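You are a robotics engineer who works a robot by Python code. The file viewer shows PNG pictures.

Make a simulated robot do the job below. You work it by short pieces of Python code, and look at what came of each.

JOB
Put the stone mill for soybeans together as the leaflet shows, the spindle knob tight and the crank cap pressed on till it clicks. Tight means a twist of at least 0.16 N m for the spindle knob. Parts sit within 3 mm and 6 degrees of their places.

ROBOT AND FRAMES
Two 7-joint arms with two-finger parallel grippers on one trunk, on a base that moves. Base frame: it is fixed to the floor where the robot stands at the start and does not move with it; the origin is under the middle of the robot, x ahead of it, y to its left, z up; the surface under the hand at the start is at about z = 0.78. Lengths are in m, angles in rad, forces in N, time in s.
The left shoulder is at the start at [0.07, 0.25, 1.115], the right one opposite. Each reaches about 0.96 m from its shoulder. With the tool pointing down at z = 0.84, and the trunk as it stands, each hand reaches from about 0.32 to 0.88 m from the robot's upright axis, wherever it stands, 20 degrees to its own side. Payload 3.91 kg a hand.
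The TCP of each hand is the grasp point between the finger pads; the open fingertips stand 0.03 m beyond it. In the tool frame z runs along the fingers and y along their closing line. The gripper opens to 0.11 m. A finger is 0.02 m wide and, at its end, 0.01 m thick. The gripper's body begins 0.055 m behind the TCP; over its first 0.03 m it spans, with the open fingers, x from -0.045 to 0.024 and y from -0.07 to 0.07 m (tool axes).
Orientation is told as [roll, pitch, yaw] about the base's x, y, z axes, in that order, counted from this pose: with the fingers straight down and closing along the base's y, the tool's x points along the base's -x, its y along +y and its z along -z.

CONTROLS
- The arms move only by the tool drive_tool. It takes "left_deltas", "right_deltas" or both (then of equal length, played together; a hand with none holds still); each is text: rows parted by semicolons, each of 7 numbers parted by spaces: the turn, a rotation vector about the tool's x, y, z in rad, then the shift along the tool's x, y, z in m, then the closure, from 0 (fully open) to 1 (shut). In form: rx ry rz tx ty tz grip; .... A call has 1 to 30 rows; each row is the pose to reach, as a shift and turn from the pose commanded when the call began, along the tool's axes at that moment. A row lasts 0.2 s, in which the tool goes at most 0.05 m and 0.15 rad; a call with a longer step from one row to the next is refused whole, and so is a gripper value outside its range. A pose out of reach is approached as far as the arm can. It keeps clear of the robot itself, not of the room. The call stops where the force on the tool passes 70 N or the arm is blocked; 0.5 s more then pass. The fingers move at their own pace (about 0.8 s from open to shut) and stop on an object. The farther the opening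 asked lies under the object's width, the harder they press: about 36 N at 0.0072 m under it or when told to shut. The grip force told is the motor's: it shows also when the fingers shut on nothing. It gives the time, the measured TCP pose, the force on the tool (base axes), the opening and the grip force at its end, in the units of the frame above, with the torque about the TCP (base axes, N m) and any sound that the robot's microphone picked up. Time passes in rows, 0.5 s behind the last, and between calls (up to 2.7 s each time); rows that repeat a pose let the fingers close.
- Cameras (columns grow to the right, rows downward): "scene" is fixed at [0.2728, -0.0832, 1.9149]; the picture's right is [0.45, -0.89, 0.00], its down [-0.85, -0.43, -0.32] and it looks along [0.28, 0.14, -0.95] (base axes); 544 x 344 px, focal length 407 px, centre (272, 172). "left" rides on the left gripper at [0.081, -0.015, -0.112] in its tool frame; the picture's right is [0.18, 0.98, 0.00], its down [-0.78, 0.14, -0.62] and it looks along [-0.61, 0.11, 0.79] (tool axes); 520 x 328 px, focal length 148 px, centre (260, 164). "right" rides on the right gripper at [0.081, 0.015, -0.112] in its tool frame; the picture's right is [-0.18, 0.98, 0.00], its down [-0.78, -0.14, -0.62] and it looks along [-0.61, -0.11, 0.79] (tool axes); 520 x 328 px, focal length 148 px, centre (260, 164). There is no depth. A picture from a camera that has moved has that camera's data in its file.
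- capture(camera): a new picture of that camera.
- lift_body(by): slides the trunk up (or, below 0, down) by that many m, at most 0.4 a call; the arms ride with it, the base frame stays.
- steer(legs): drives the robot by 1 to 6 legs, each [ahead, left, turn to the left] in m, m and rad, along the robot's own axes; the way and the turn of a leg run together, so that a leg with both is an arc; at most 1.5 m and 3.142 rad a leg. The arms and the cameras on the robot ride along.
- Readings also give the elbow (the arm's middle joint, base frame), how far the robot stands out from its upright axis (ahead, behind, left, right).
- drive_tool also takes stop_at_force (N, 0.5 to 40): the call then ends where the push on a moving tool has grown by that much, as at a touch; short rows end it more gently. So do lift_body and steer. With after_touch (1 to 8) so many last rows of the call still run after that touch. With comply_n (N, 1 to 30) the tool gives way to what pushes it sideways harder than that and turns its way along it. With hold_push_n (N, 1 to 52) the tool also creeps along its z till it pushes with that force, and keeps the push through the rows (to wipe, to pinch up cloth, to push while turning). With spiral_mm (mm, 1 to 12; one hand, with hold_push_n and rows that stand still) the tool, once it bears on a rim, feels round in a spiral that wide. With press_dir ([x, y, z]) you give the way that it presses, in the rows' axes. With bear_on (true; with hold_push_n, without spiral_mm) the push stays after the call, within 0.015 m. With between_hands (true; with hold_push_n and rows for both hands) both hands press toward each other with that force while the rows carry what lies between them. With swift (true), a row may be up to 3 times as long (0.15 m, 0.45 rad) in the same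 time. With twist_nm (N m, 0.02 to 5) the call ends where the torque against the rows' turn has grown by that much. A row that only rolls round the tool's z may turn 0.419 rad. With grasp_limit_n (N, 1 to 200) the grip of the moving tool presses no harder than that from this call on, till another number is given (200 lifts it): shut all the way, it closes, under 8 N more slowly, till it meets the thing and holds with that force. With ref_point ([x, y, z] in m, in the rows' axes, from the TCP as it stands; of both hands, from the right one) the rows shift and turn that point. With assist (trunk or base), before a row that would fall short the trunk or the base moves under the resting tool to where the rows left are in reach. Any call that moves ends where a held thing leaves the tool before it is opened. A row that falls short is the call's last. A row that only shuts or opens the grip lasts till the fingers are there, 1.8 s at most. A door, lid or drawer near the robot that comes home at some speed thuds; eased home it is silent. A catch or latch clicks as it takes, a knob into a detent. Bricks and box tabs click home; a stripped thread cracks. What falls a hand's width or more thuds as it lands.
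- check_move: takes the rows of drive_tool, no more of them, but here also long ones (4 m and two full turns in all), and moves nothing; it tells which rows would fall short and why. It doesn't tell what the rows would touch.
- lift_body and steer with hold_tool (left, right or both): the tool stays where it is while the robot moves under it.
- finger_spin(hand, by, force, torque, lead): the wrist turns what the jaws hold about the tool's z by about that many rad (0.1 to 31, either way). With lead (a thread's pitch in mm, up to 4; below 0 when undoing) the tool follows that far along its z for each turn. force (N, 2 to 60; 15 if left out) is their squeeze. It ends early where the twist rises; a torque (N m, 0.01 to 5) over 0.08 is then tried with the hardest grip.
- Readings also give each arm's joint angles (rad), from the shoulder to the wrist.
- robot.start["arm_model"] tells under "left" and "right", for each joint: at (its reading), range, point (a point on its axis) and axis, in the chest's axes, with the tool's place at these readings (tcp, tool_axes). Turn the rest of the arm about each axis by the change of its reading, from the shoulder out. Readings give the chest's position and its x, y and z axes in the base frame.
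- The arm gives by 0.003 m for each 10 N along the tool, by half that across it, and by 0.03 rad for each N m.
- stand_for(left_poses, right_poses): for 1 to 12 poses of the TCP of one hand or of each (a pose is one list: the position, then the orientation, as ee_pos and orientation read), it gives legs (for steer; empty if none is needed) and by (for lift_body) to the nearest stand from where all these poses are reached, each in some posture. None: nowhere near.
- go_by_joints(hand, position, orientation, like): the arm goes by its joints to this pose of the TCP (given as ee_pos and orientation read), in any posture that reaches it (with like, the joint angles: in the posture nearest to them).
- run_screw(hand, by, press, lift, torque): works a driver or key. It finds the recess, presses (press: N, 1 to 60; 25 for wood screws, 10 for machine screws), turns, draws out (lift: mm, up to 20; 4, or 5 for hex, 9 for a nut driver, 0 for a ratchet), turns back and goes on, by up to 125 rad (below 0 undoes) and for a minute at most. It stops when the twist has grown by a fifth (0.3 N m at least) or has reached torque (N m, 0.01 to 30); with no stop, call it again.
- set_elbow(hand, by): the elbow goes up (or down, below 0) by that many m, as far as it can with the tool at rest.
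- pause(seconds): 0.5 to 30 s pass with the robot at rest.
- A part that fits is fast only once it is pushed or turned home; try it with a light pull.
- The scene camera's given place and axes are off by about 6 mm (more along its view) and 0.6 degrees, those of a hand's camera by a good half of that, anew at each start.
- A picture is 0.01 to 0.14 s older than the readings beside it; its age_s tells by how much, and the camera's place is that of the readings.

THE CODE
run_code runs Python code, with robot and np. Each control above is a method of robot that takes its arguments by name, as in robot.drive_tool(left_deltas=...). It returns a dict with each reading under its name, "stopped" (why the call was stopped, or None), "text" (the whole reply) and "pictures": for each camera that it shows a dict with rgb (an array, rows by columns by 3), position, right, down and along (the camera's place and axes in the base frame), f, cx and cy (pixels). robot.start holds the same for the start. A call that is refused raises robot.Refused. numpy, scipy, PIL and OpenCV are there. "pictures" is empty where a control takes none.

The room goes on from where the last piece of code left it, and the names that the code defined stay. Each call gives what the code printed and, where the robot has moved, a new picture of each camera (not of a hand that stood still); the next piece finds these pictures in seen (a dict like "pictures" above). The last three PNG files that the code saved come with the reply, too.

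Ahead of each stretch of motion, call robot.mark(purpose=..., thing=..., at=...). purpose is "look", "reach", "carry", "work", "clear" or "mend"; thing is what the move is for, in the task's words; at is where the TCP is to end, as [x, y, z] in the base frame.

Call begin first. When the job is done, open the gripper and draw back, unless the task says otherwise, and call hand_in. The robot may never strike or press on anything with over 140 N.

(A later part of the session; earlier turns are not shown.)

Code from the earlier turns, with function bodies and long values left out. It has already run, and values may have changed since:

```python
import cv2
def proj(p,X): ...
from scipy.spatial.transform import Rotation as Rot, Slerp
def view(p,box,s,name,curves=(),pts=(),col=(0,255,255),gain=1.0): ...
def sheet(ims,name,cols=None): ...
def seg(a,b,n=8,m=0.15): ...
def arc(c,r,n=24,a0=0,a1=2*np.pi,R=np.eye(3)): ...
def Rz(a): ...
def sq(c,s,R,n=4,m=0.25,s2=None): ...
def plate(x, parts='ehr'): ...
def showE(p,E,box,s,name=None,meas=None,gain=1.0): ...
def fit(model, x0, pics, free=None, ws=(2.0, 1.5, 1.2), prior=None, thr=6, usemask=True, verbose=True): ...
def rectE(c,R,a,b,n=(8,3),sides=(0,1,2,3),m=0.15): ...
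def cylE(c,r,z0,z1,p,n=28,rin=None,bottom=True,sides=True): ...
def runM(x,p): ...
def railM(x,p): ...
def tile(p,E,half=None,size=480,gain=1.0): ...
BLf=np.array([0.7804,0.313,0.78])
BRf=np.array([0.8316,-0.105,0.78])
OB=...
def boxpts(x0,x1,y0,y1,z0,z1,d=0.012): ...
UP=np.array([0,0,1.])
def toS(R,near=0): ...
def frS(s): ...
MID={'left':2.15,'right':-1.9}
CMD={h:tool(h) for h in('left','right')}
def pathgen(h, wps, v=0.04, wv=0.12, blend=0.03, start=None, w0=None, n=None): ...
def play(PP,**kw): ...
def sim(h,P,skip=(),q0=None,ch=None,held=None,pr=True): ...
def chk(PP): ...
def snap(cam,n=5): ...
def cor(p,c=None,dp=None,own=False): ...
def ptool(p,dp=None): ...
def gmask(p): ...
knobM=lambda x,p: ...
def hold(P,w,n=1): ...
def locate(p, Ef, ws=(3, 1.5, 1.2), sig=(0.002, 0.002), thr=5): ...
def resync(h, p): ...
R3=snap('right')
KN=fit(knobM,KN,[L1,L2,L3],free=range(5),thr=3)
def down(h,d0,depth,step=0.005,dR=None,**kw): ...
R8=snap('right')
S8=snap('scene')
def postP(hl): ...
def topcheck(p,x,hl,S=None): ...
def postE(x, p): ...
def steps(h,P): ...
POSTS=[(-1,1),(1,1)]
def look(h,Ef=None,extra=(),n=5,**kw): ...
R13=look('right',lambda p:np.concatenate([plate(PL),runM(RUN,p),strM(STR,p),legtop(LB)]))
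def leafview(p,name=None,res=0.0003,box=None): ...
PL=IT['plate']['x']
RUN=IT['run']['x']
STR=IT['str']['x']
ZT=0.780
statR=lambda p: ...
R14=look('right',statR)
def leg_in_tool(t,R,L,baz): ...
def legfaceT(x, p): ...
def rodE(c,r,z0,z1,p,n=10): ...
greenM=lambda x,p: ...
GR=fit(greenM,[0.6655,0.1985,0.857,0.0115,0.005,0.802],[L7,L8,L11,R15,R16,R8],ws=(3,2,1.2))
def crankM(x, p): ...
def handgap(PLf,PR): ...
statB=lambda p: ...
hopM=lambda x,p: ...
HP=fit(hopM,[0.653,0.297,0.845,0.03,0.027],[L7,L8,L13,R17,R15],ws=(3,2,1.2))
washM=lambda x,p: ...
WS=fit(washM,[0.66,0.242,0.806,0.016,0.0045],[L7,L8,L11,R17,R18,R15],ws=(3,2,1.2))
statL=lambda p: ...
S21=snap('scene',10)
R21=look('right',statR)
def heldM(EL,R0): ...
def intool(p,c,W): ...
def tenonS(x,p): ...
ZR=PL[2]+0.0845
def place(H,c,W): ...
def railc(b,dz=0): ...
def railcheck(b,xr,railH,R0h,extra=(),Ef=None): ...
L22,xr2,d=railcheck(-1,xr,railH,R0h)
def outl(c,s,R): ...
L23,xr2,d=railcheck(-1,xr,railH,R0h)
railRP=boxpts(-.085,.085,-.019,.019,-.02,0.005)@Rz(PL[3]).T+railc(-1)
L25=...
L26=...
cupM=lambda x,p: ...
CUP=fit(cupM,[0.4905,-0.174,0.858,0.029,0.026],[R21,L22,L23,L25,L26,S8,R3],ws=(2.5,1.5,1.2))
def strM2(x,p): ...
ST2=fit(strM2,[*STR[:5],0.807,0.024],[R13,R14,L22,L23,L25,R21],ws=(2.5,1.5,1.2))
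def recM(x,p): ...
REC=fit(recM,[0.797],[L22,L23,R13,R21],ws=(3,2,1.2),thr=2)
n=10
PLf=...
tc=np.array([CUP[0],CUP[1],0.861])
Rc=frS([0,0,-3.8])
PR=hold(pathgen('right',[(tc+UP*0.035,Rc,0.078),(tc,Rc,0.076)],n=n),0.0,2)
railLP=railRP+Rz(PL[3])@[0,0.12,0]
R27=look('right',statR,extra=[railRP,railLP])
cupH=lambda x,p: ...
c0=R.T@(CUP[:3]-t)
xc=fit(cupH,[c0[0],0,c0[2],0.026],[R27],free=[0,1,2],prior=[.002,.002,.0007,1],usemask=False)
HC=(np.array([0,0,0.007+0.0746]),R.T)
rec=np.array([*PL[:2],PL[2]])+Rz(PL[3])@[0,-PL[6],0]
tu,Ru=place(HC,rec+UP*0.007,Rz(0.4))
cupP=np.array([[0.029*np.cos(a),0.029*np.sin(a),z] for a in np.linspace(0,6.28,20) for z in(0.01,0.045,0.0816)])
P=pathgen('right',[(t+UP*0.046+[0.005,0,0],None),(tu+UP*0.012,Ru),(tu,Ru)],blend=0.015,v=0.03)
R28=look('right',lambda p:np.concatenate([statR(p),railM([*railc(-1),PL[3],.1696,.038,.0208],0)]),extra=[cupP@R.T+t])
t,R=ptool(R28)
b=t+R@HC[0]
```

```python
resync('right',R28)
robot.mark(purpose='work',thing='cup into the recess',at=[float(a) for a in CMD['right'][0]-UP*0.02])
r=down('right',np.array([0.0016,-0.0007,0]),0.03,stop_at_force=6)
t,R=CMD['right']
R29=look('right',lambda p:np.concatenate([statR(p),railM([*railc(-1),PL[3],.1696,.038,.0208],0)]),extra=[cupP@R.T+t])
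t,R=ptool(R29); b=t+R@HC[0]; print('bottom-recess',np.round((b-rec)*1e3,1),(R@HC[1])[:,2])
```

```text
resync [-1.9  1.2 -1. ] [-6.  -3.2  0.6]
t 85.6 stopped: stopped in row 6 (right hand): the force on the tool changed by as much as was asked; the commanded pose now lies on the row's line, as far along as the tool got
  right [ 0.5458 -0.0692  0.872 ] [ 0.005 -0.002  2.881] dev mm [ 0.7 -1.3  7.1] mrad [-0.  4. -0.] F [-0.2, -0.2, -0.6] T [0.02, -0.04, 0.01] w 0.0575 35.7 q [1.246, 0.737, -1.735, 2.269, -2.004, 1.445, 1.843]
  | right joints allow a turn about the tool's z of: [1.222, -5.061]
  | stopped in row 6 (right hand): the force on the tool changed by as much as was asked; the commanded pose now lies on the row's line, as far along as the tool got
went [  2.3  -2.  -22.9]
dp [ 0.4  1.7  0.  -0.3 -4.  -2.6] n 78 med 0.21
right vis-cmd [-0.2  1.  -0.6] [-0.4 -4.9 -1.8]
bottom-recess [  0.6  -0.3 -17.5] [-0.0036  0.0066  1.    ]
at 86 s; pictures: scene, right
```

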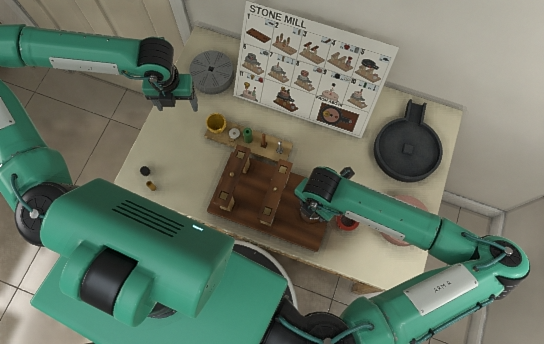

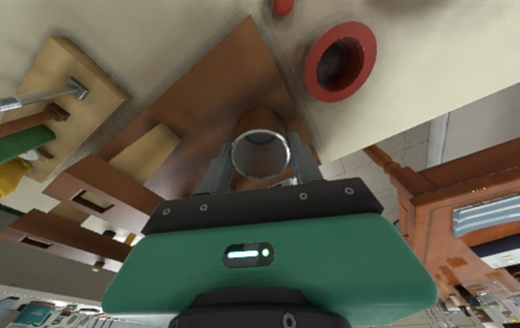

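```python
resync('right',R29); OB['cup']=('c',rec[:2],0.029,0.79,0.8646)
t,R=CMD['right']; ts=np.array([ST2[0],ST2[1],0.8305]); Rs=frS([0,0,-1.85])
P=[(t,R,0.08)]+pathgen('right',[(t+UP*0.042,frS([0,0,-3.2]),0.08),(ts+UP*0.075,frS([0,0,-2.0]),0.084),(ts+UP*0.03,Rs,0.084),(ts,Rs,0.082)],w0=0.08,blend=0.02,wv=0.14)
sim('right',P);print(steps('right',P));chk({'right':P})
robot.mark(purpose='reach',thing='strainer',at=[float(a) for a in ts])
r=play({'right':hold(P,0.0,2)})
statR2=lambda p:np.concatenate([plate(PL)[88:],runM(RUN,p),arc([*rec[:2],0.8646],0.026,24)])
R30=look('right',statR2,extra=[railRP,railLP])
strH=lambda x,p:np.concatenate([arc(ptool(p)[0]+ptool(p)[1]@x[:3],r_,28,R=ptool(p)[1]) for r_ in(0.0323,0.0216)])
t,R=ptool(R30); c0=R.T@(ST2[:3]-t); print(c0)
xs=fit(strH,[c0[0],0,c0[2]],[R30],prior=[.002,.002,.001],usemask=False)
showE(R30,np.concatenate([strH(xs,R30),statR2(R30)]),(60,0,460,220),3.5,'a.png',gain=1.2)
```

```text
resync [-0.2  1.  -0.6] [-0.4 -4.9 -1.8]
right rows 15 ikerr 0.000 margin 0.21 {'fing': (0.0086, 'strainer', 14), 'body': (0.0219, 'railR', 0), 'arm': (0.1149, 'railR', 0)}
(np.float64(0.0294), np.float64(0.135))
check: every row is in reach
t 89.9 stopped: None
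  right [ 0.5751 -0.1666  0.8304] [-0.009  0.004 -1.845] dev mm [-0.4 -0.3 -0.1] mrad [6. 8. 5.] F [-0.2, 0.3, 1.1] T [0.02, -0.01, 0.0] w 0.0633 35.5 q [1.333, 0.965, -1.92, 2.183, -2.012, 1.215, 0.026]
  | right joints allow a turn about the tool's z of: [3.142, -3.142]
numpy/_core/fromnumeric.py:3860: RuntimeWarning: Mean of empty slice.
  return _methods._mean(a, axis=axis, dtype=dtype,
numpy/_core/_methods.py:144: RuntimeWarning: invalid value encountered in scalar divide
  ret = ret.dtype.type(ret / rcount)
dp [0. 0. 0. 0. 0. 0.] n 0 med nan
right vis-cmd [-0.4 -0.9 -0.8] [6.7 6.3 4.9]
[0.0009 0.0002 0.0162]
n [55] med px 0.092 x [-0.0009  0.0003  0.0165]
at 90 s; pictures: scene, right, a.png
```

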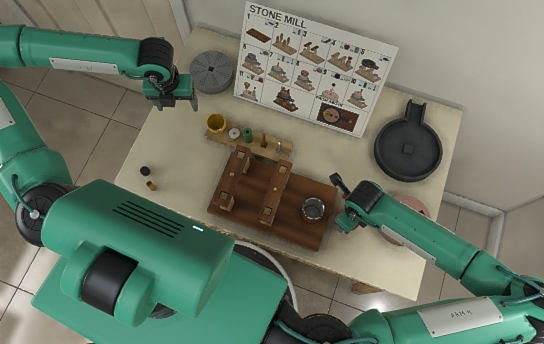

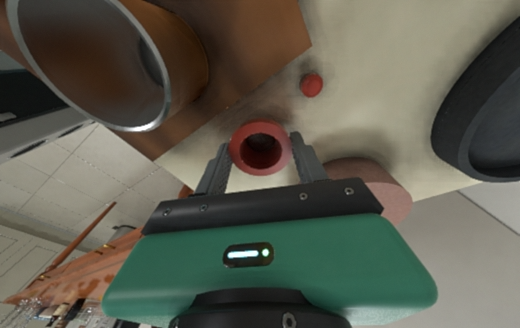

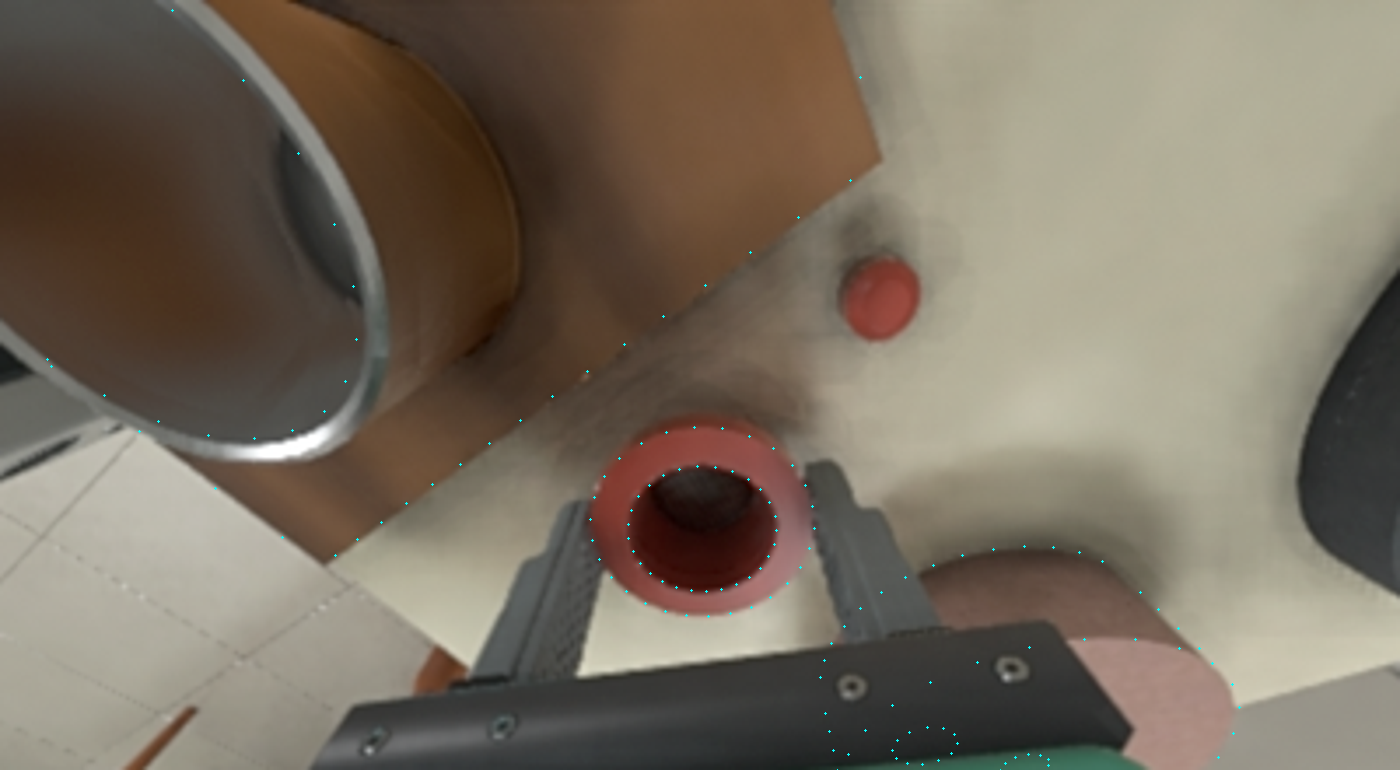

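```python
def masked(p,polys):
    p.pop('mask',None); m=gmask(p).copy().astype(np.uint8) if p['cam']!='scene' else np.zeros(p['rgb'].shape[:2],np.uint8); q=cor(p)
    for P in polys:
        P=P[(P-q['position'])@q['along']>0.015]
        if len(P)>2: cv2.fillConvexPoly(m,cv2.convexHull(np.int32(np.round(np.clip(proj(q,P),-3000,3000)))),1)
    p['mask']=cv2.dilate(m,np.ones((3,3),np.uint8))>0
statR2=lambda p:np.concatenate([plate(PL)[88:],runM(RUN,p)])
masked(R30,[postP(q) for q in POSTS]+[railRP,railLP]); locate(R30,statR2); resync('right',R30)
RIM=fit(lambda x,p:np.concatenate([arc(x[:3],0.026,40),arc(x[:3],0.029,40)]),[*rec[:2],0.8646],[R30,snap('scene')],ws=(3,2,1.2),usemask=False); print(RIM-rec)
del OB['strainer']
t,R=CMD['right']; HS=(np.array([xs[0],0,xs[2]+0.0335]),R.T)
tu,Ru=place(HS,np.array([*RIM[:2],RIM[2]+0.005]),Rz(0.35))
strP=np.array([[r_*np.cos(a),r_*np.sin(a),z] for a in np.linspace(0,6.28,20) for r_,z in((0.0323,0.0165),(0.0323,0.026),(0.024,0.05))])
P=pathgen('right',[(t+UP*0.095+[0,0.005,0],None),(tu+UP*0.014,Ru),(tu,Ru)],blend=0.02,v=0.032)
sim('right',P,held=strP,skip=('table',));chk({'right':P})
robot.mark(purpose='carry',thing='strainer',at=[float(a) for a in tu-UP*0.028])
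r=play({'right':P})
t,R=CMD['right']
railS=lambda b:railM([*railc(b),PL[3],.1696,.038,.0208],0)
R31=look('right',lambda p:np.concatenate([statR2(p)]),extra=[strP@R.T+t,railRP,railLP])
t,R=ptool(R31); b=t+R@HS[0]; print('bottom-rim',np.round((b-RIM)*1e3,1),(R@HS[1])[:,2])
showE(R31,np.concatenate([strH(xs,R31),statR2(R31),arc(RIM,0.029,30),railS(-1)]),(60,0,460,220),3.5,'a.png',gain=1.2)
```

```text
dp [ 0.3  1.   1.  -0.8 -0.7  0.4] n 38 med 0.13
resync [-0.   0.1  0.1] [5.9 5.6 5.3]
n [58, 74] med px 0.258 x [ 0.5459 -0.0686  0.8658]
[ 0.0007 -0.0003  0.0585]
right rows 8 ikerr 0.000 margin 0.2 {'fing': (0.0261, 'cup', 7), 'body': (0.0462, 'cup', 0), 'arm': (0.1274, 'cup', 0), 'held': (0.006, 'cup', 7)}
check: every row is in reach
t 92.7 stopped: None
  right [ 0.5468 -0.0677  0.9203] [-0.006 -0.001 -1.492] dev mm [ 0.6  0.2 -0.5] mrad [-5. -1.  3.] F [0.1, -0.4, 0.4] T [-0.01, 0.0, -0.02] w 0.0633 35.3 q [1.468, 0.73, -1.827, 2.318, -1.848, 1.388, -0.024]
  | right joints allow a turn about the tool's z of: [3.142, -2.967]
dp [-0.1  0.9  2.1  0.   0.1 -0.2] n 16 med 0.06
right vis-cmd [1.1 0.4 0.5] [-2.9 -0.3  2.1]
bottom-rim [1.1 0.3 5.5] [-0.0003  0.0029  1.    ]
at 93 s; pictures: scene, right, a.png
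```

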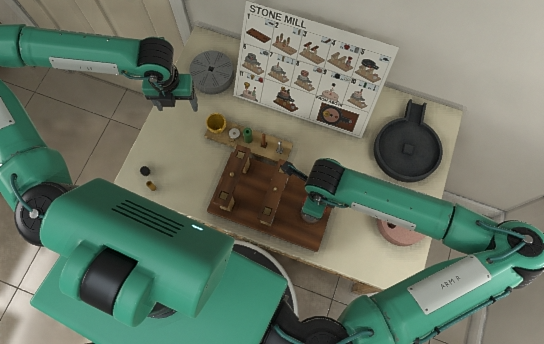

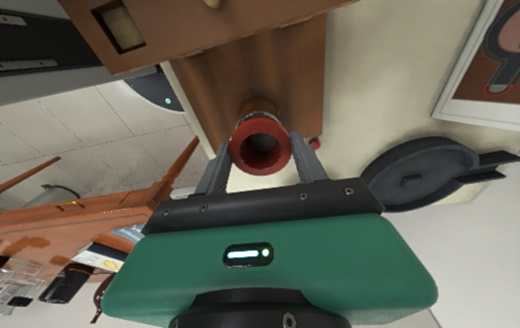

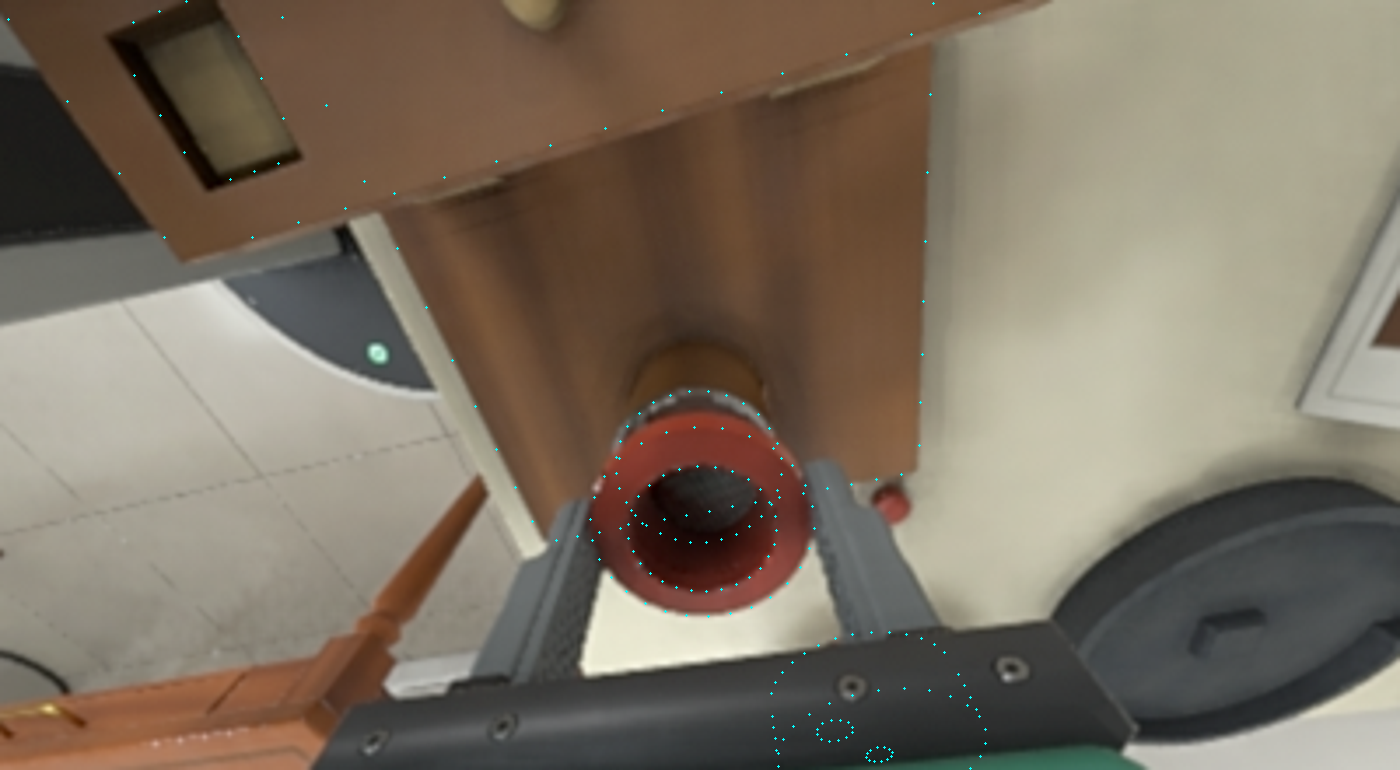

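```python
resync('right',R31)
robot.mark(purpose='work',thing='strainer into the cup',at=[float(a) for a in CMD['right'][0]-UP*0.029])
r=down('right',np.array([-0.0009,-0.0003,0]),0.035,stop_at_force=5)
t,R=CMD['right']
R32=look('right',lambda p:np.concatenate([statR2(p)]),extra=[strP@R.T+t,railRP,railLP])
t,R=ptool(R32); b=t+R@HS[0]; print('bottom-rim',np.round((b-RIM)*1e3,1),(R@HS[1])[:,2])
def basM(x,p):
    # cx,cy,rim z,Ro,Ri,yaw,boss z,boss side,spout tip,spout half outer,spout half inner,floor z
    R=Rz(x[5]);c=np.array([x[0],x[1],x[2]]); E=[arc(c,x[3],36,x[5]+.35,x[5]+2*np.pi-.35),arc(c,x[4],36,x[5]+.35,x[5]+2*np.pi-.35),cylE(x[:2],x[3],ZT,x[2],p)[28:42],sq([x[0],x[1],x[6]],x[7],R,4,.2)]
    for s_ in(1,-1):
        E+=[seg(c+R@[0.1,s_*x[9],0],c+R@[x[8],s_*x[9],0],8,.1),seg(c+R@[0.1,s_*x[10],0],c+R@[x[8],s_*x[10],0],8,.1),seg(c+R@[x[8],s_*x[9],0],c+R@[x[8],s_*x[10],0],2,.3)]
    return np.concatenate(E)
BAS=fit(basM,[0.8535,-0.241,0.809,0.098,0.091,0.1,0.798,0.025,0.165,0.027,0.021,0.79],[S21,S8,R31,R32,R8,R3],thr=2,ws=(3,2,1.2),free=range(11))
sheet([tile(S21,basM(BAS,S21),gain=2,size=750),tile(R31,basM(BAS,R31),gain=2,size=750),tile(R8,basM(BAS,R8),gain=2,size=750),view(R31,(385,160,435,200),15,None,gain=2.2)],'a.png',2)
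```

```text
resync [1.1 0.4 0.5] [-2.9 -0.3  2.1]
t 95.0 stopped: stopped in row 8 (right hand): the force on the tool changed by as much as was asked; the commanded pose now lies on the row's line, as far along as the tool got
  right [ 0.5447 -0.068   0.8912] [-0.006 -0.001 -1.492] dev mm [-1.7 -0.3  4.9] mrad [-2. -1.  1.] F [0.0, 0.0, 0.5] T [0.01, -0.02, -0.02] w 0.0633 36.0 q [1.41, 0.721, -1.859, 2.29, -1.923, 1.361, -0.024]
  | right joints allow a turn about the tool's z of: [3.142, -3.142]
  | stopped in row 8 (right hand): the force on the tool changed by as much as was asked; the commanded pose now lies on the row's line, as far along as the tool got
went [ -2.6  -0.6 -30.1]
dp [ 0.5  1.5  0.8 -0.1  0.   0.4] n 14 med 0.06
right vis-cmd [1.3 0.7 0.6] [ 0.7  0.7 -0.6]
bottom-rim [ -0.2   0.4 -24. ] [-0.0007  0.0043  1.    ]
n [134, 86, 91, 74, 113, 84] med px 0.178 x [ 0.8531 -0.2401  0.8119  0.0972  0.0974  0.1685  0.8018  0.0258  0.1726  0.022   0.022   0.79  ]
at 95 s; pictures: scene, right, a.png
```

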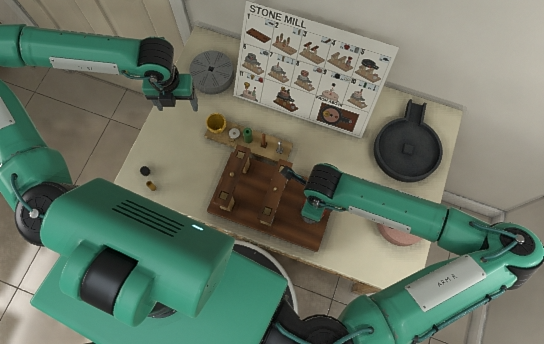

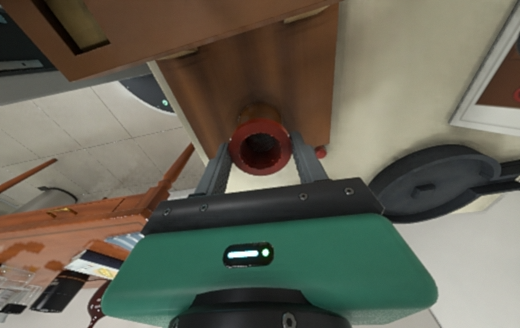

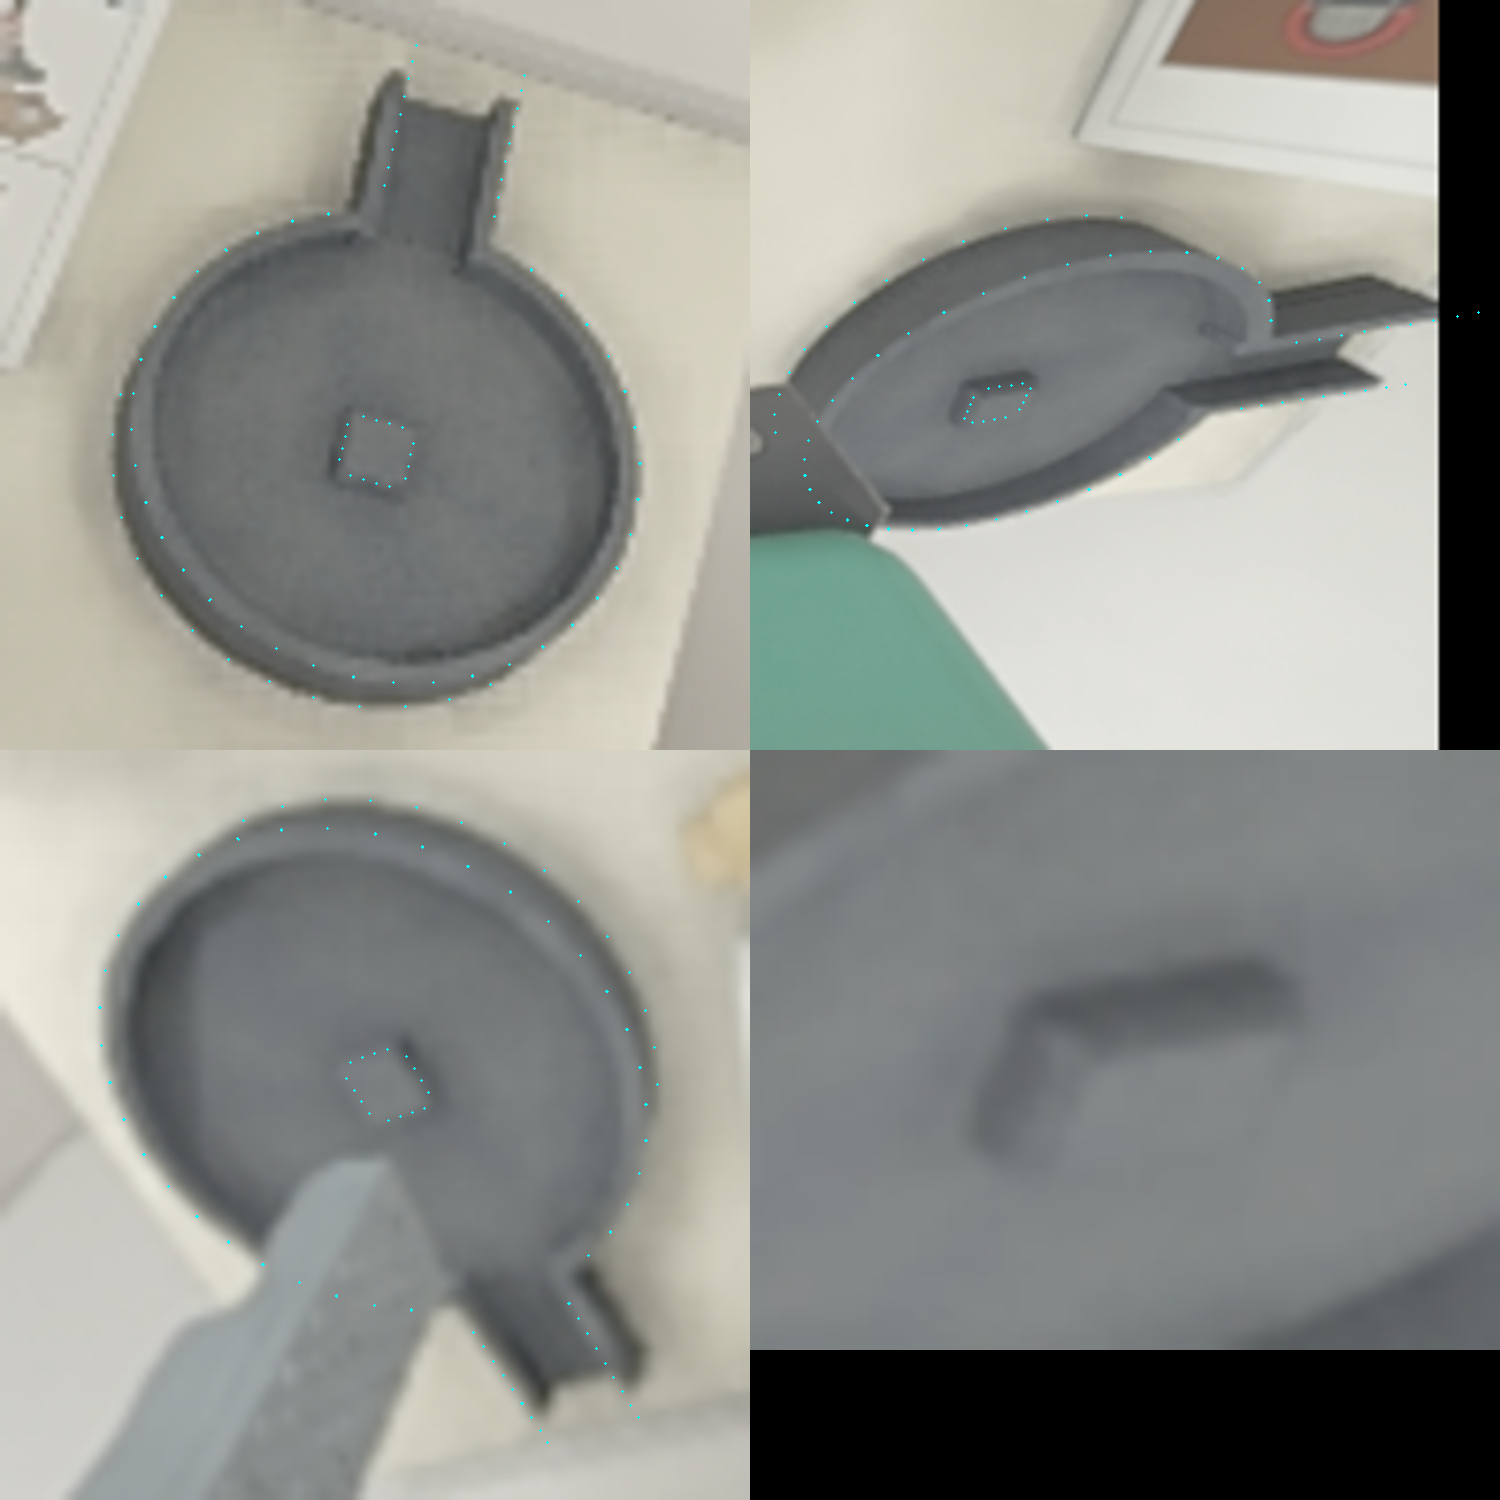

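```python
resync('right',R32); OB['cup']=('c',rec[:2],0.0325,0.79,0.876)
BAS=fit(basM,[0.8531,-0.2401,0.8119,0.0972,0.0895,0.125,0.802,0.0258,0.162,0.027,0.020,0.79],[S21,S8,R31,R32,R8],thr=2,ws=(1.0,0.8),free=range(11))
OB['basin']=('c',BAS[:2],0.098,0.78,0.812)
t,R=CMD['right']; tb=np.array([BAS[0],BAS[1],0.865]); Rb=frS([0,0,BAS[5]-np.pi/2])
P=[(t,R,0.082)]+pathgen('right',[(t+UP*0.04,R,0.082),(np.array([0.72,-0.19,0.93]),Rb,0.06),(tb+UP*0.03,Rb,0.045),(tb,Rb,0.044)],w0=0.082,blend=0.03)
sim('right',P);print(steps('right',P));chk({'right':P})
robot.mark(purpose='reach',thing='basin (tray with spout)',at=[float(a) for a in tb-UP*0.04])
r=play({'right':P})
R33=look('right',lambda p:np.concatenate([statR2(p),seg(BLf,BRf,10,0.1)])[:-10],extra=[railRP,railLP])
showE(R33,np.concatenate([basM(BAS,R33),statR2(R33)]),(0,0,520,240),3,'a.png',gain=1.8)
```

```text
resync [1.3 0.7 0.6] [ 0.7  0.7 -0.6]
n [129, 93, 72, 58, 98] med px 0.169 x [ 0.853  -0.2401  0.8119  0.0972  0.0894  0.142   0.8019  0.0261  0.1676  0.026   0.0186  0.79  ]
right rows 13 ikerr 0.000 margin 0.22 {'fing': (0.0078, 'cup', 0), 'body': (0.0606, 'leaf', 12), 'arm': (0.131, 'leaf', 12)}
(np.float64(0.0401), np.float64(0.012))
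check: every row is in reach
t 98.5 stopped: None
  right [ 0.8531 -0.2422  0.8636] [-0.001  0.004 -1.429] dev mm [ 0.1 -2.1 -1.4] mrad [ 4.  2. -0.] F [0.2, 0.3, 0.8] T [0.0, -0.01, 0.01] w 0.0443 0.1 q [1.415, 0.714, -1.759, 1.297, -1.607, 1.255, -1.107]
  | right joints allow a turn about the tool's z of: [4.014, -1.745]
dp [-0.6  2.   1.6  0.5 -0.4 -0.7] n 69 med 0.12
right vis-cmd [-0.2 -0.7 -0.1] [ 5.2  0.8 -2.8]
at 99 s; pictures: scene, right, a.png
```

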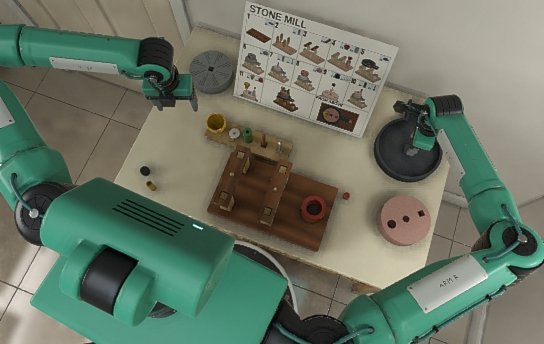

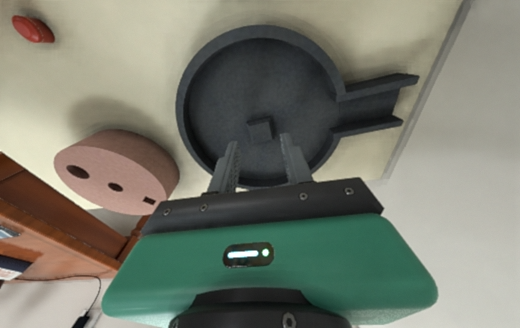

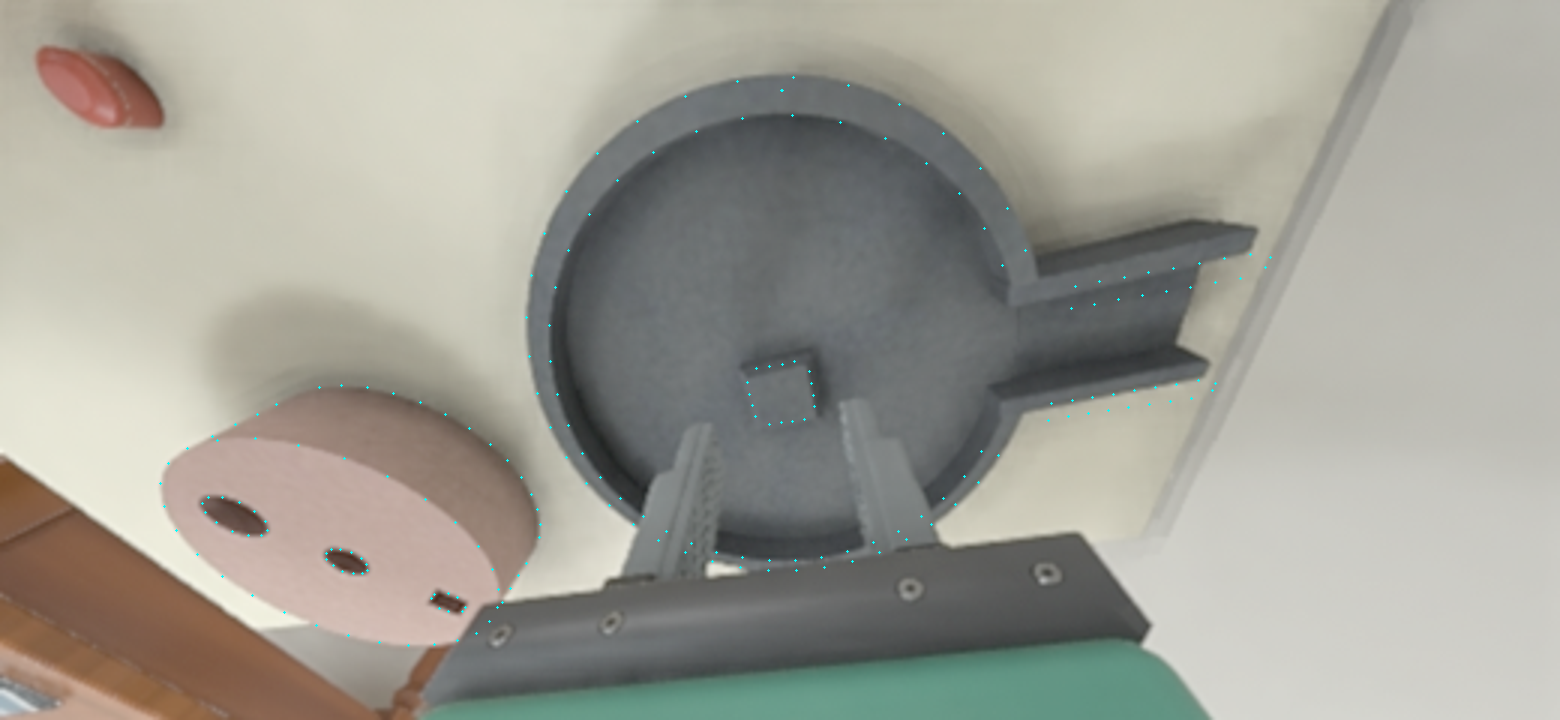

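```python
def basM2(x,p):
    E=[basM(x,p)]; R=Rz(x[5]); c=np.array([x[0],x[1],x[11]]); e=R.T@(cor(p)['position']-np.array([0.853,-0.24,0.79]))
    if p['cam']!='scene':
        s_=np.sign(e[1]); E.append(seg(c+R@[-x[7]/2,s_*x[7]/2,0],c+R@[x[7]/2,s_*x[7]/2,0],6,.15))
        a=np.arctan2(e[1],e[0])+x[5]+np.pi
        E.append(arc(c,x[4],14,a-.6,a+.6))
    return np.concatenate(E)
B0=np.array([0.853,-0.2401,0.8119,0.0972,0.0894,0.205,0.8019,0.0261,0.162,0.026,0.0186,0.793])
BAS=fit(basM2,B0,[R33,S21,R31,R32],thr=1.5,ws=(1.5,1.0,0.8))
sheet([tile(R33,basM2(BAS,R33),gain=2,size=1000),tile(R33,basM2(BAS,R33)[86:102],gain=2.2,size=600,half=25)],'a.png',2)
def railW(x,p):
    R=Rot.from_rotvec([x[4],x[5],0]).as_matrix()@Rz(x[3])
    return np.concatenate([rectE([0,0,0],np.eye(3),0.17,0.038,(16,4),m=.08),sq([0.06,0,0],0.0208,np.eye(3),4),sq([-0.06,0,0],0.0208,np.eye(3),4)])@R.T+x[:3]
S33=snap('scene',10); L33=look('left',lambda p:np.concatenate([hopM(HP,p),greenM(GR,p),washM(WS,p),runM(RUN,p),knobM(KN,p)]))
for b,ps in((-1,[S33,L25,L26,R31,R32,R28,R29]),(1,[S33,R28,R29,L33])):
    for pp in (ps,[S33]):
        x=fit(railW,[*railc(b),PL[3],0,0],pp,thr=3,usemask=False,ws=(2.5,1.5,1),verbose=False,prior=[1,1,.001,1,.01,.005]); print(b,np.round(Rz(PL[3]).T@(x[:3]-railc(b))*1e3,1),x[3:]-[PL[3],0,0])
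```

```text
n [110, 133, 101, 84] med px 0.15 x [ 0.8532 -0.2399  0.812   0.0975  0.0894  0.1914  0.8025  0.0293  0.1614  0.0257  0.0184  0.7947]
dp [ 0.3  1.   0.1 -0.5  1.6 -0.1] n 212 med 0.11
left vis-cmd [ 0.8 -0.  -0.9] [-2.4 -2.1 -3.4]
-1 [ 0.7 -0.6  1. ] [-0.0028 -0.0054  0.0038]
-1 [ 0.4 -1.7  0.6] [ 0.0031  0.0035 -0.0017]
1 [-0.5  0.4 -0.1] [-0.011   0.0025 -0.0059]
1 [ 1.6 -1.2  0.1] [-0.0297  0.0033  0.0296]
at 99 s; pictures: a.png
```

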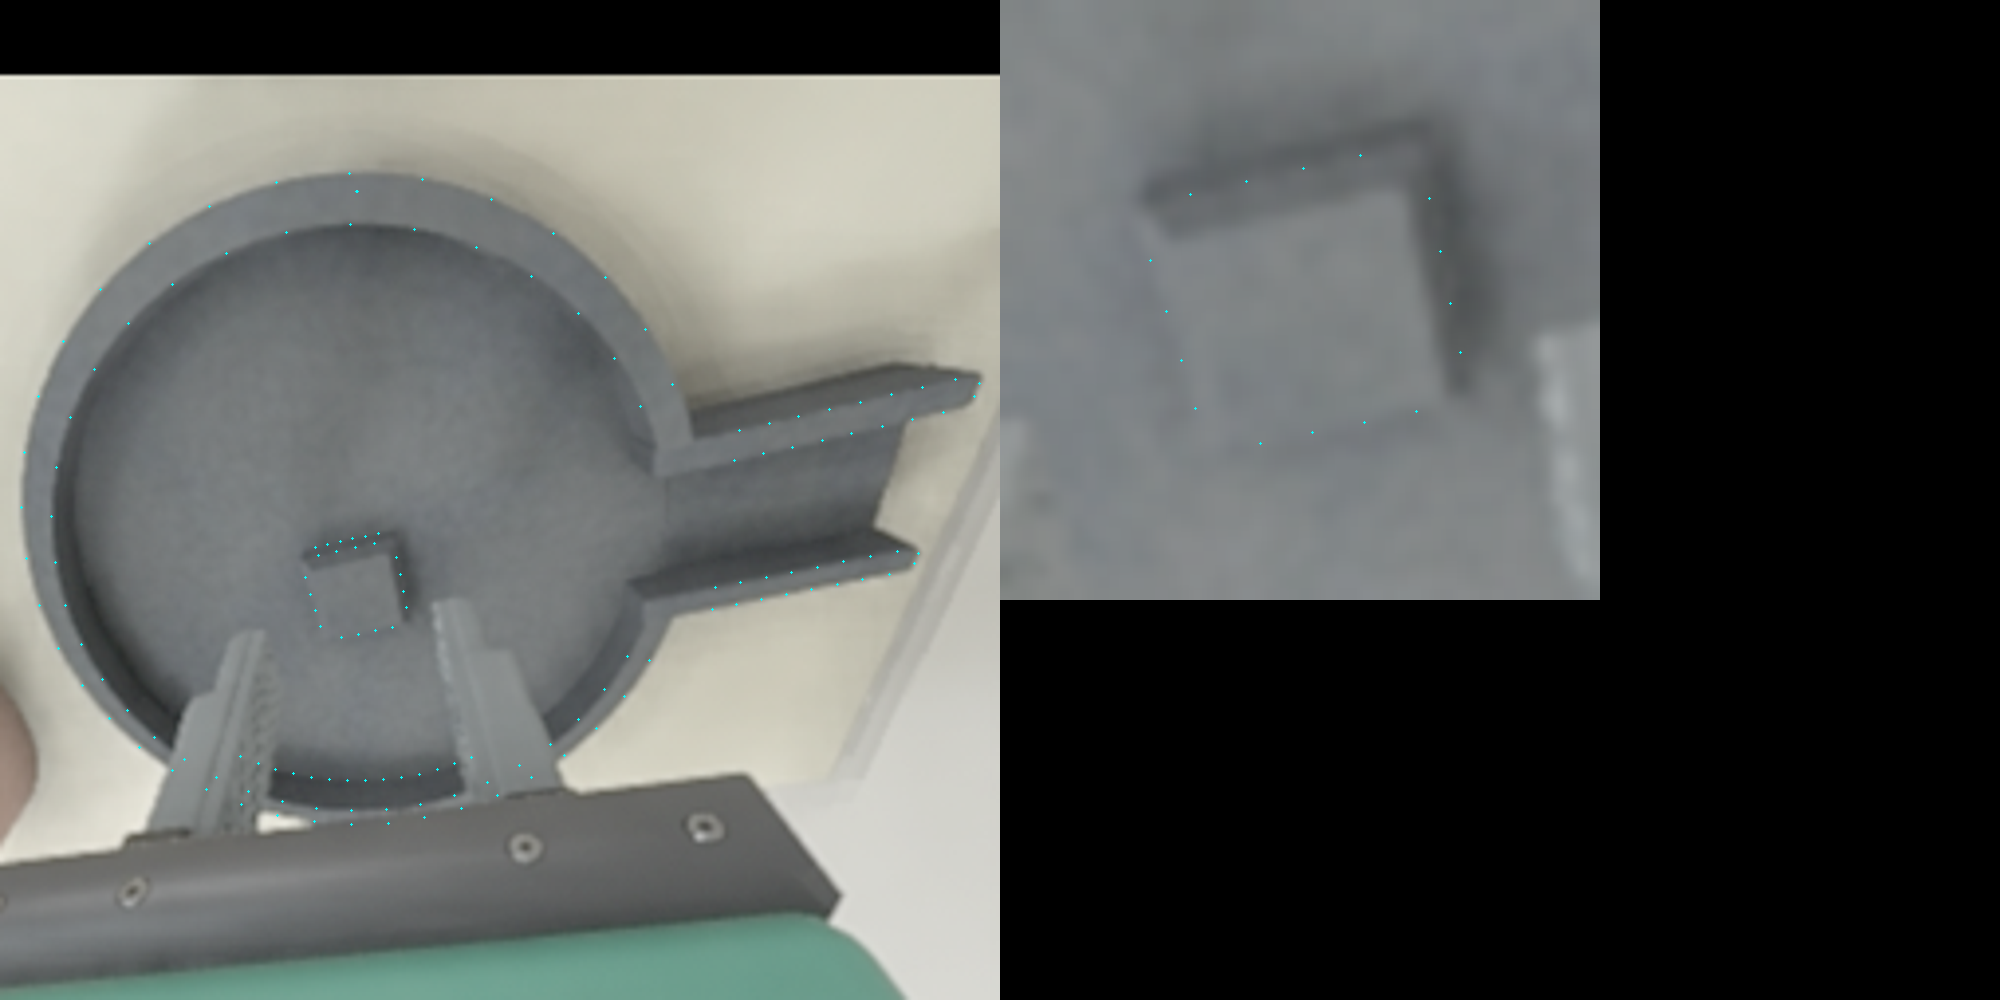

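```python
resync('right',R33)
t,R=CMD['right']; Rb=frS([0,0,BAS[5]-np.pi/2]); tb=np.array([BAS[0],BAS[1],0.794+0.03])
P=pathgen('right',[(tb+UP*0.006,Rb,0.044)],v=0.02)
r=play({'right':P})
r=down('right',np.zeros(3),0.011,step=0.002,stop_at_force=3)
R34=look('right',statR2,extra=[railRP,railLP]); print(ptool(R34)[0])
```

```text
resync [-0.2 -0.7 -0.1] [ 5.2  0.8 -2.8]
t 99.8 stopped: None
  right [ 0.8538 -0.2411  0.8278] [-0.004 -0.003 -1.38 ] dev mm [ 0.6 -1.2 -2.2] mrad [-4.  3. -1.] F [-0.5, -1.0, 0.2] T [-0.01, -0.02, -0.04] w 0.0443 0.0 q [1.363, 0.682, -1.768, 1.243, -1.625, 1.21, -1.173]
  | right joints allow a turn about the tool's z of: [4.189, -1.745]
t 101.3 stopped: stopped in row 5 (right hand): the force on the tool changed by as much as was asked; the commanded pose now lies on the row's line, as far along as the tool got
  right [ 0.8534 -0.242   0.8252] [-0.004 -0.003 -1.38 ] dev mm [ 0.2 -2.1  6.2] mrad [-4.  3. -1.] F [-0.2, 0.1, 1.3] T [0.01, 0.03, -0.02] w 0.0443 0.0 q [1.356, 0.681, -1.768, 1.237, -1.627, 1.204, -1.173]
  | right joints allow a turn about the tool's z of: [4.189, -1.745]
  | stopped in row 5 (right hand): the force on the tool changed by as much as was asked; the commanded pose now lies on the row's line, as far along as the tool got
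went [ 0.2 -2.1 -4.8]
dp [-0.6  2.3  0.9  1.7 -2.  -0.2] n 70 med 0.14
right vis-cmd [-0.   1.3  0.4] [ 3.1 -2.5 -0.8]
[ 0.8534 -0.2407  0.8256]
at 101 s; pictures: scene, right
```

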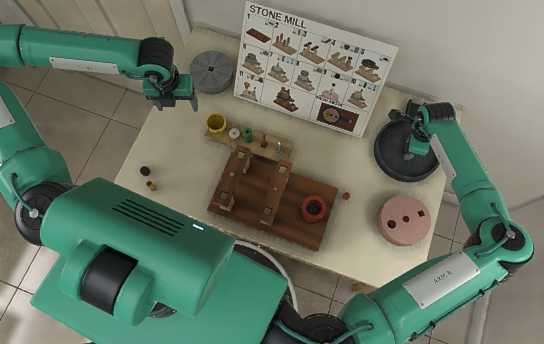

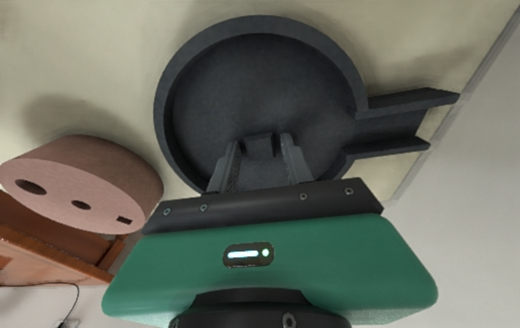

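```python
resync('right',R34)
t,R=CMD['right']
P=[(t,R,0.0)]*2+[(t+UP*d,R,0.0) for d in(0.002,0.005,0.009,0.013,0.015,0.015,0.015)]
robot.mark(purpose='carry',thing='basin (tray with spout)',at=[float(PL[0]),float(PL[1]),0.957])
r=play({'right':P}); print(r.get('right_mean force'))
R35=look('right',statR2,extra=[railRP,railLP])
def basL(x):
    # rim-top frame edges
    E=[arc([0,0,0],x[3],48,.35,2*np.pi-.35),arc([0,0,0],x[4],48,.35,2*np.pi-.35)]
    for s_ in(1,-1):
        E+=[seg([0.1,s_*x[9],0],[x[8],s_*x[9],0],10,.1),seg([0.1,s_*x[10],0],[x[8],s_*x[10],0],10,.1),seg([x[8],s_*x[9],0],[x[8],s_*x[10],0],2,.3)]
    return np.concatenate(E)
c0,R0b=intool(R34,BAS[:3],Rz(BAS[5])); print(c0)
basH=heldM(basL(BAS),R0b)
xb0=fit(basH,[*c0,0,0,0],[R34],thr=1.5,ws=(1.5,1.0))
xb=fit(basH,xb0,[R35],thr=1.5,ws=(3,2,1.0))
showE(R35,basH(xb,R35),(130,0,480,210),4.4,'a.png',gain=1.8)
```

```text
resync [-0.   1.3  0.4] [ 3.1 -2.5 -0.8]
t 104.4 stopped: None
  right [ 0.8519 -0.2406  0.8392] [-0.003 -0.004 -1.383] dev mm [-1.5  0.1 -1.4] mrad [-4.  1. -2.] F [-0.2, -0.1, -14.2] T [-0.02, 0.23, 0.02] w 0.0297 36.0 q [1.381, 0.695, -1.765, 1.274, -1.63, 1.229, -1.154]
  | right joints allow a turn about the tool's z of: [4.189, -1.745]
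[-0.37, -0.22, -14.58]
dp [-0.6  1.7  1.9  0.3 -0.1 -0.6] n 71 med 0.14
right vis-cmd [-0.5  1.   0.2] [-3.3  1.1 -2.1]
[0.0008 0.     0.0136]
n [102] med px 0.1 x [0.0012 0.0004 0.013  0.0018 0.0023 0.0002]
n [102] med px 0.08 x [0.0003 0.0002 0.013  0.0065 0.0006 0.0015]
at 104 s; pictures: scene, right, a.png
```

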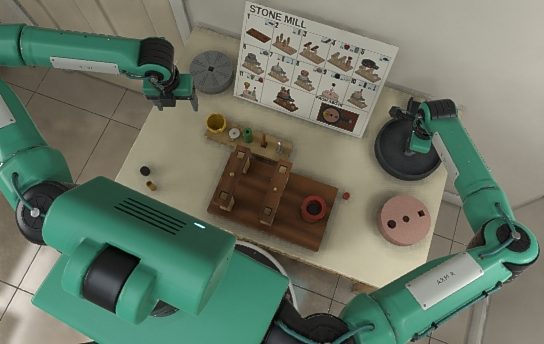

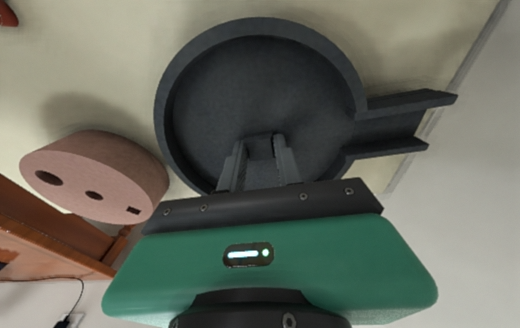

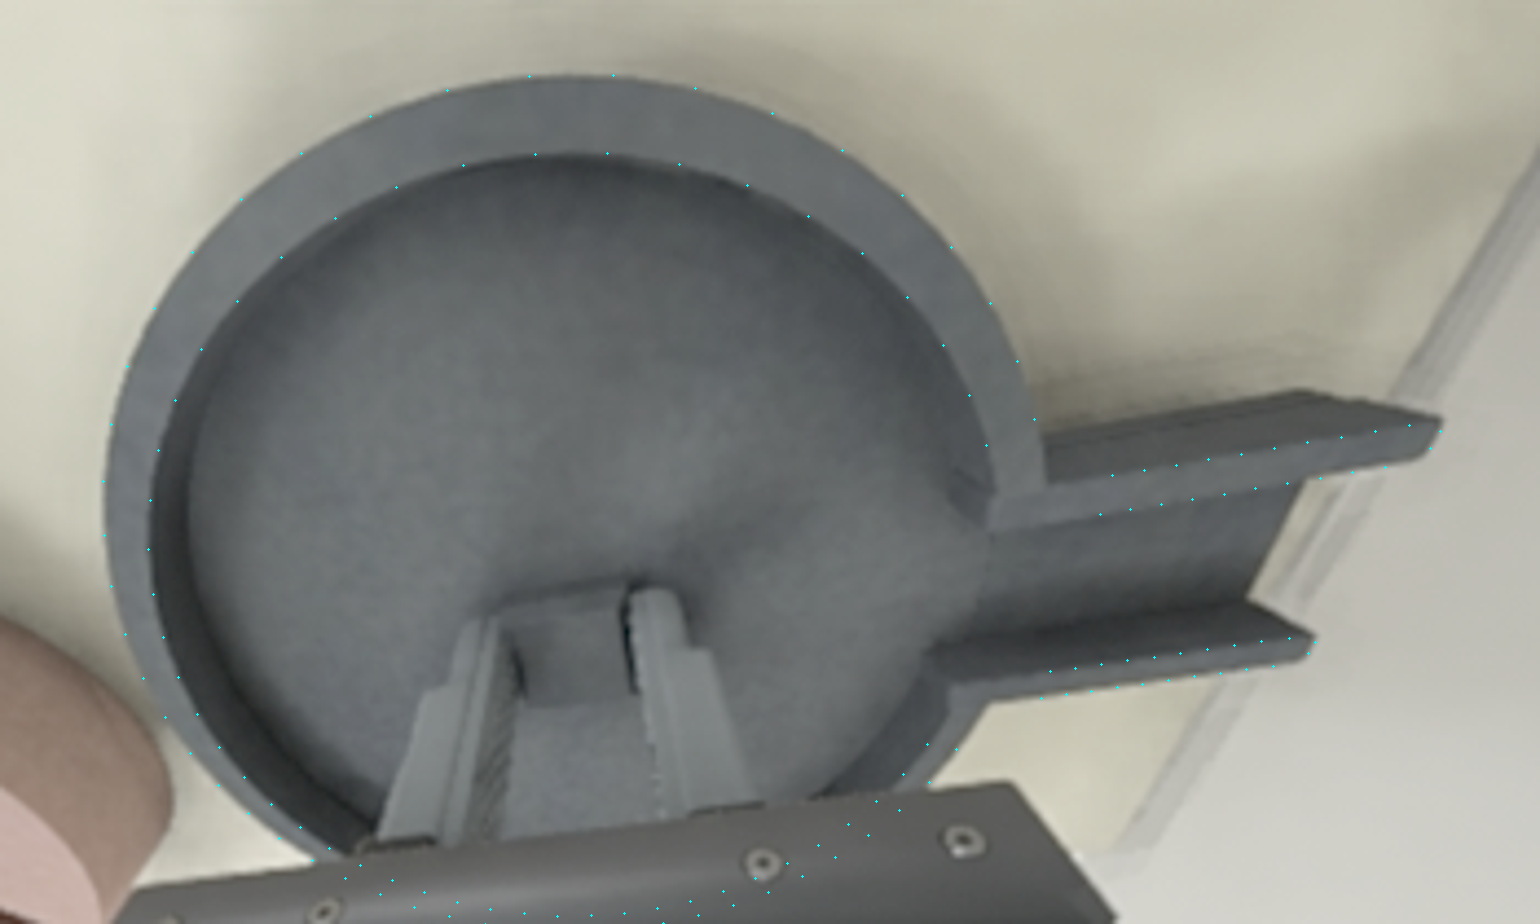

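```python
resync('right',R35); del OB['basin']
HB=(xb[:3],Rot.from_rotvec(xb[3:]).as_matrix()@R0b)
ZRT=ZR+0.020
basP=np.concatenate([np.array([[0.0975*np.cos(a),0.0975*np.sin(a),z] for a in np.linspace(0,6.28,48) for z in(0,-0.032)]),boxpts(0.09,0.162,-.026,.026,-.032,0),boxpts(-.06,.06,-.06,.06,-.032,-.031,0.02)])
bc=np.array([*PL[:2],ZRT+0.032])+Rz(PL[3])@[0.0003,-0.0005,0]
tu,Ru=place(HB,bc+UP*0.014,Rz(PL[3]-np.pi/2))
t,R=CMD['right']; s0=toS(R,MID['right']); s1=toS(Ru,MID['right']); print(s0,s1,tu)
P=pathgen('right',[(t+[-0.01,-0.003,0.06],s0),(np.array([0.72,-0.2,0.985]),s0+(s1-s0)*0.4),(tu+[0.02,-0.03,0.018],s1),(tu+UP*0.014,s1),(tu,s1)],v=0.028,wv=0.09,blend=0.03)
sim('right',P,held=basP@HB[1].T+HB[0],skip=('table',));print(steps('right',P),handgap([(*CMD['left'],.08)]*len(P),P));chk({'right':P})
```

```text
resync [-0.5  1.   0.2] [-3.3  1.1 -2.1]
[-0.0039  0.002  -1.3829] [-0.0057  0.0004 -3.0193] [0.5245 0.1    0.9708]
right rows 24 ikerr 0.000 margin 0.35 {'fing': (0.0374, 'railR', 23), 'body': (0.0586, 'leaf', 0), 'arm': (0.1262, 'leaf', 0), 'held': (0.0065, 'railR', 23)}
(np.float64(0.0278), np.float64(0.089)) 0.136
check: every row is in reach
at 104 s; pictures: scene
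```

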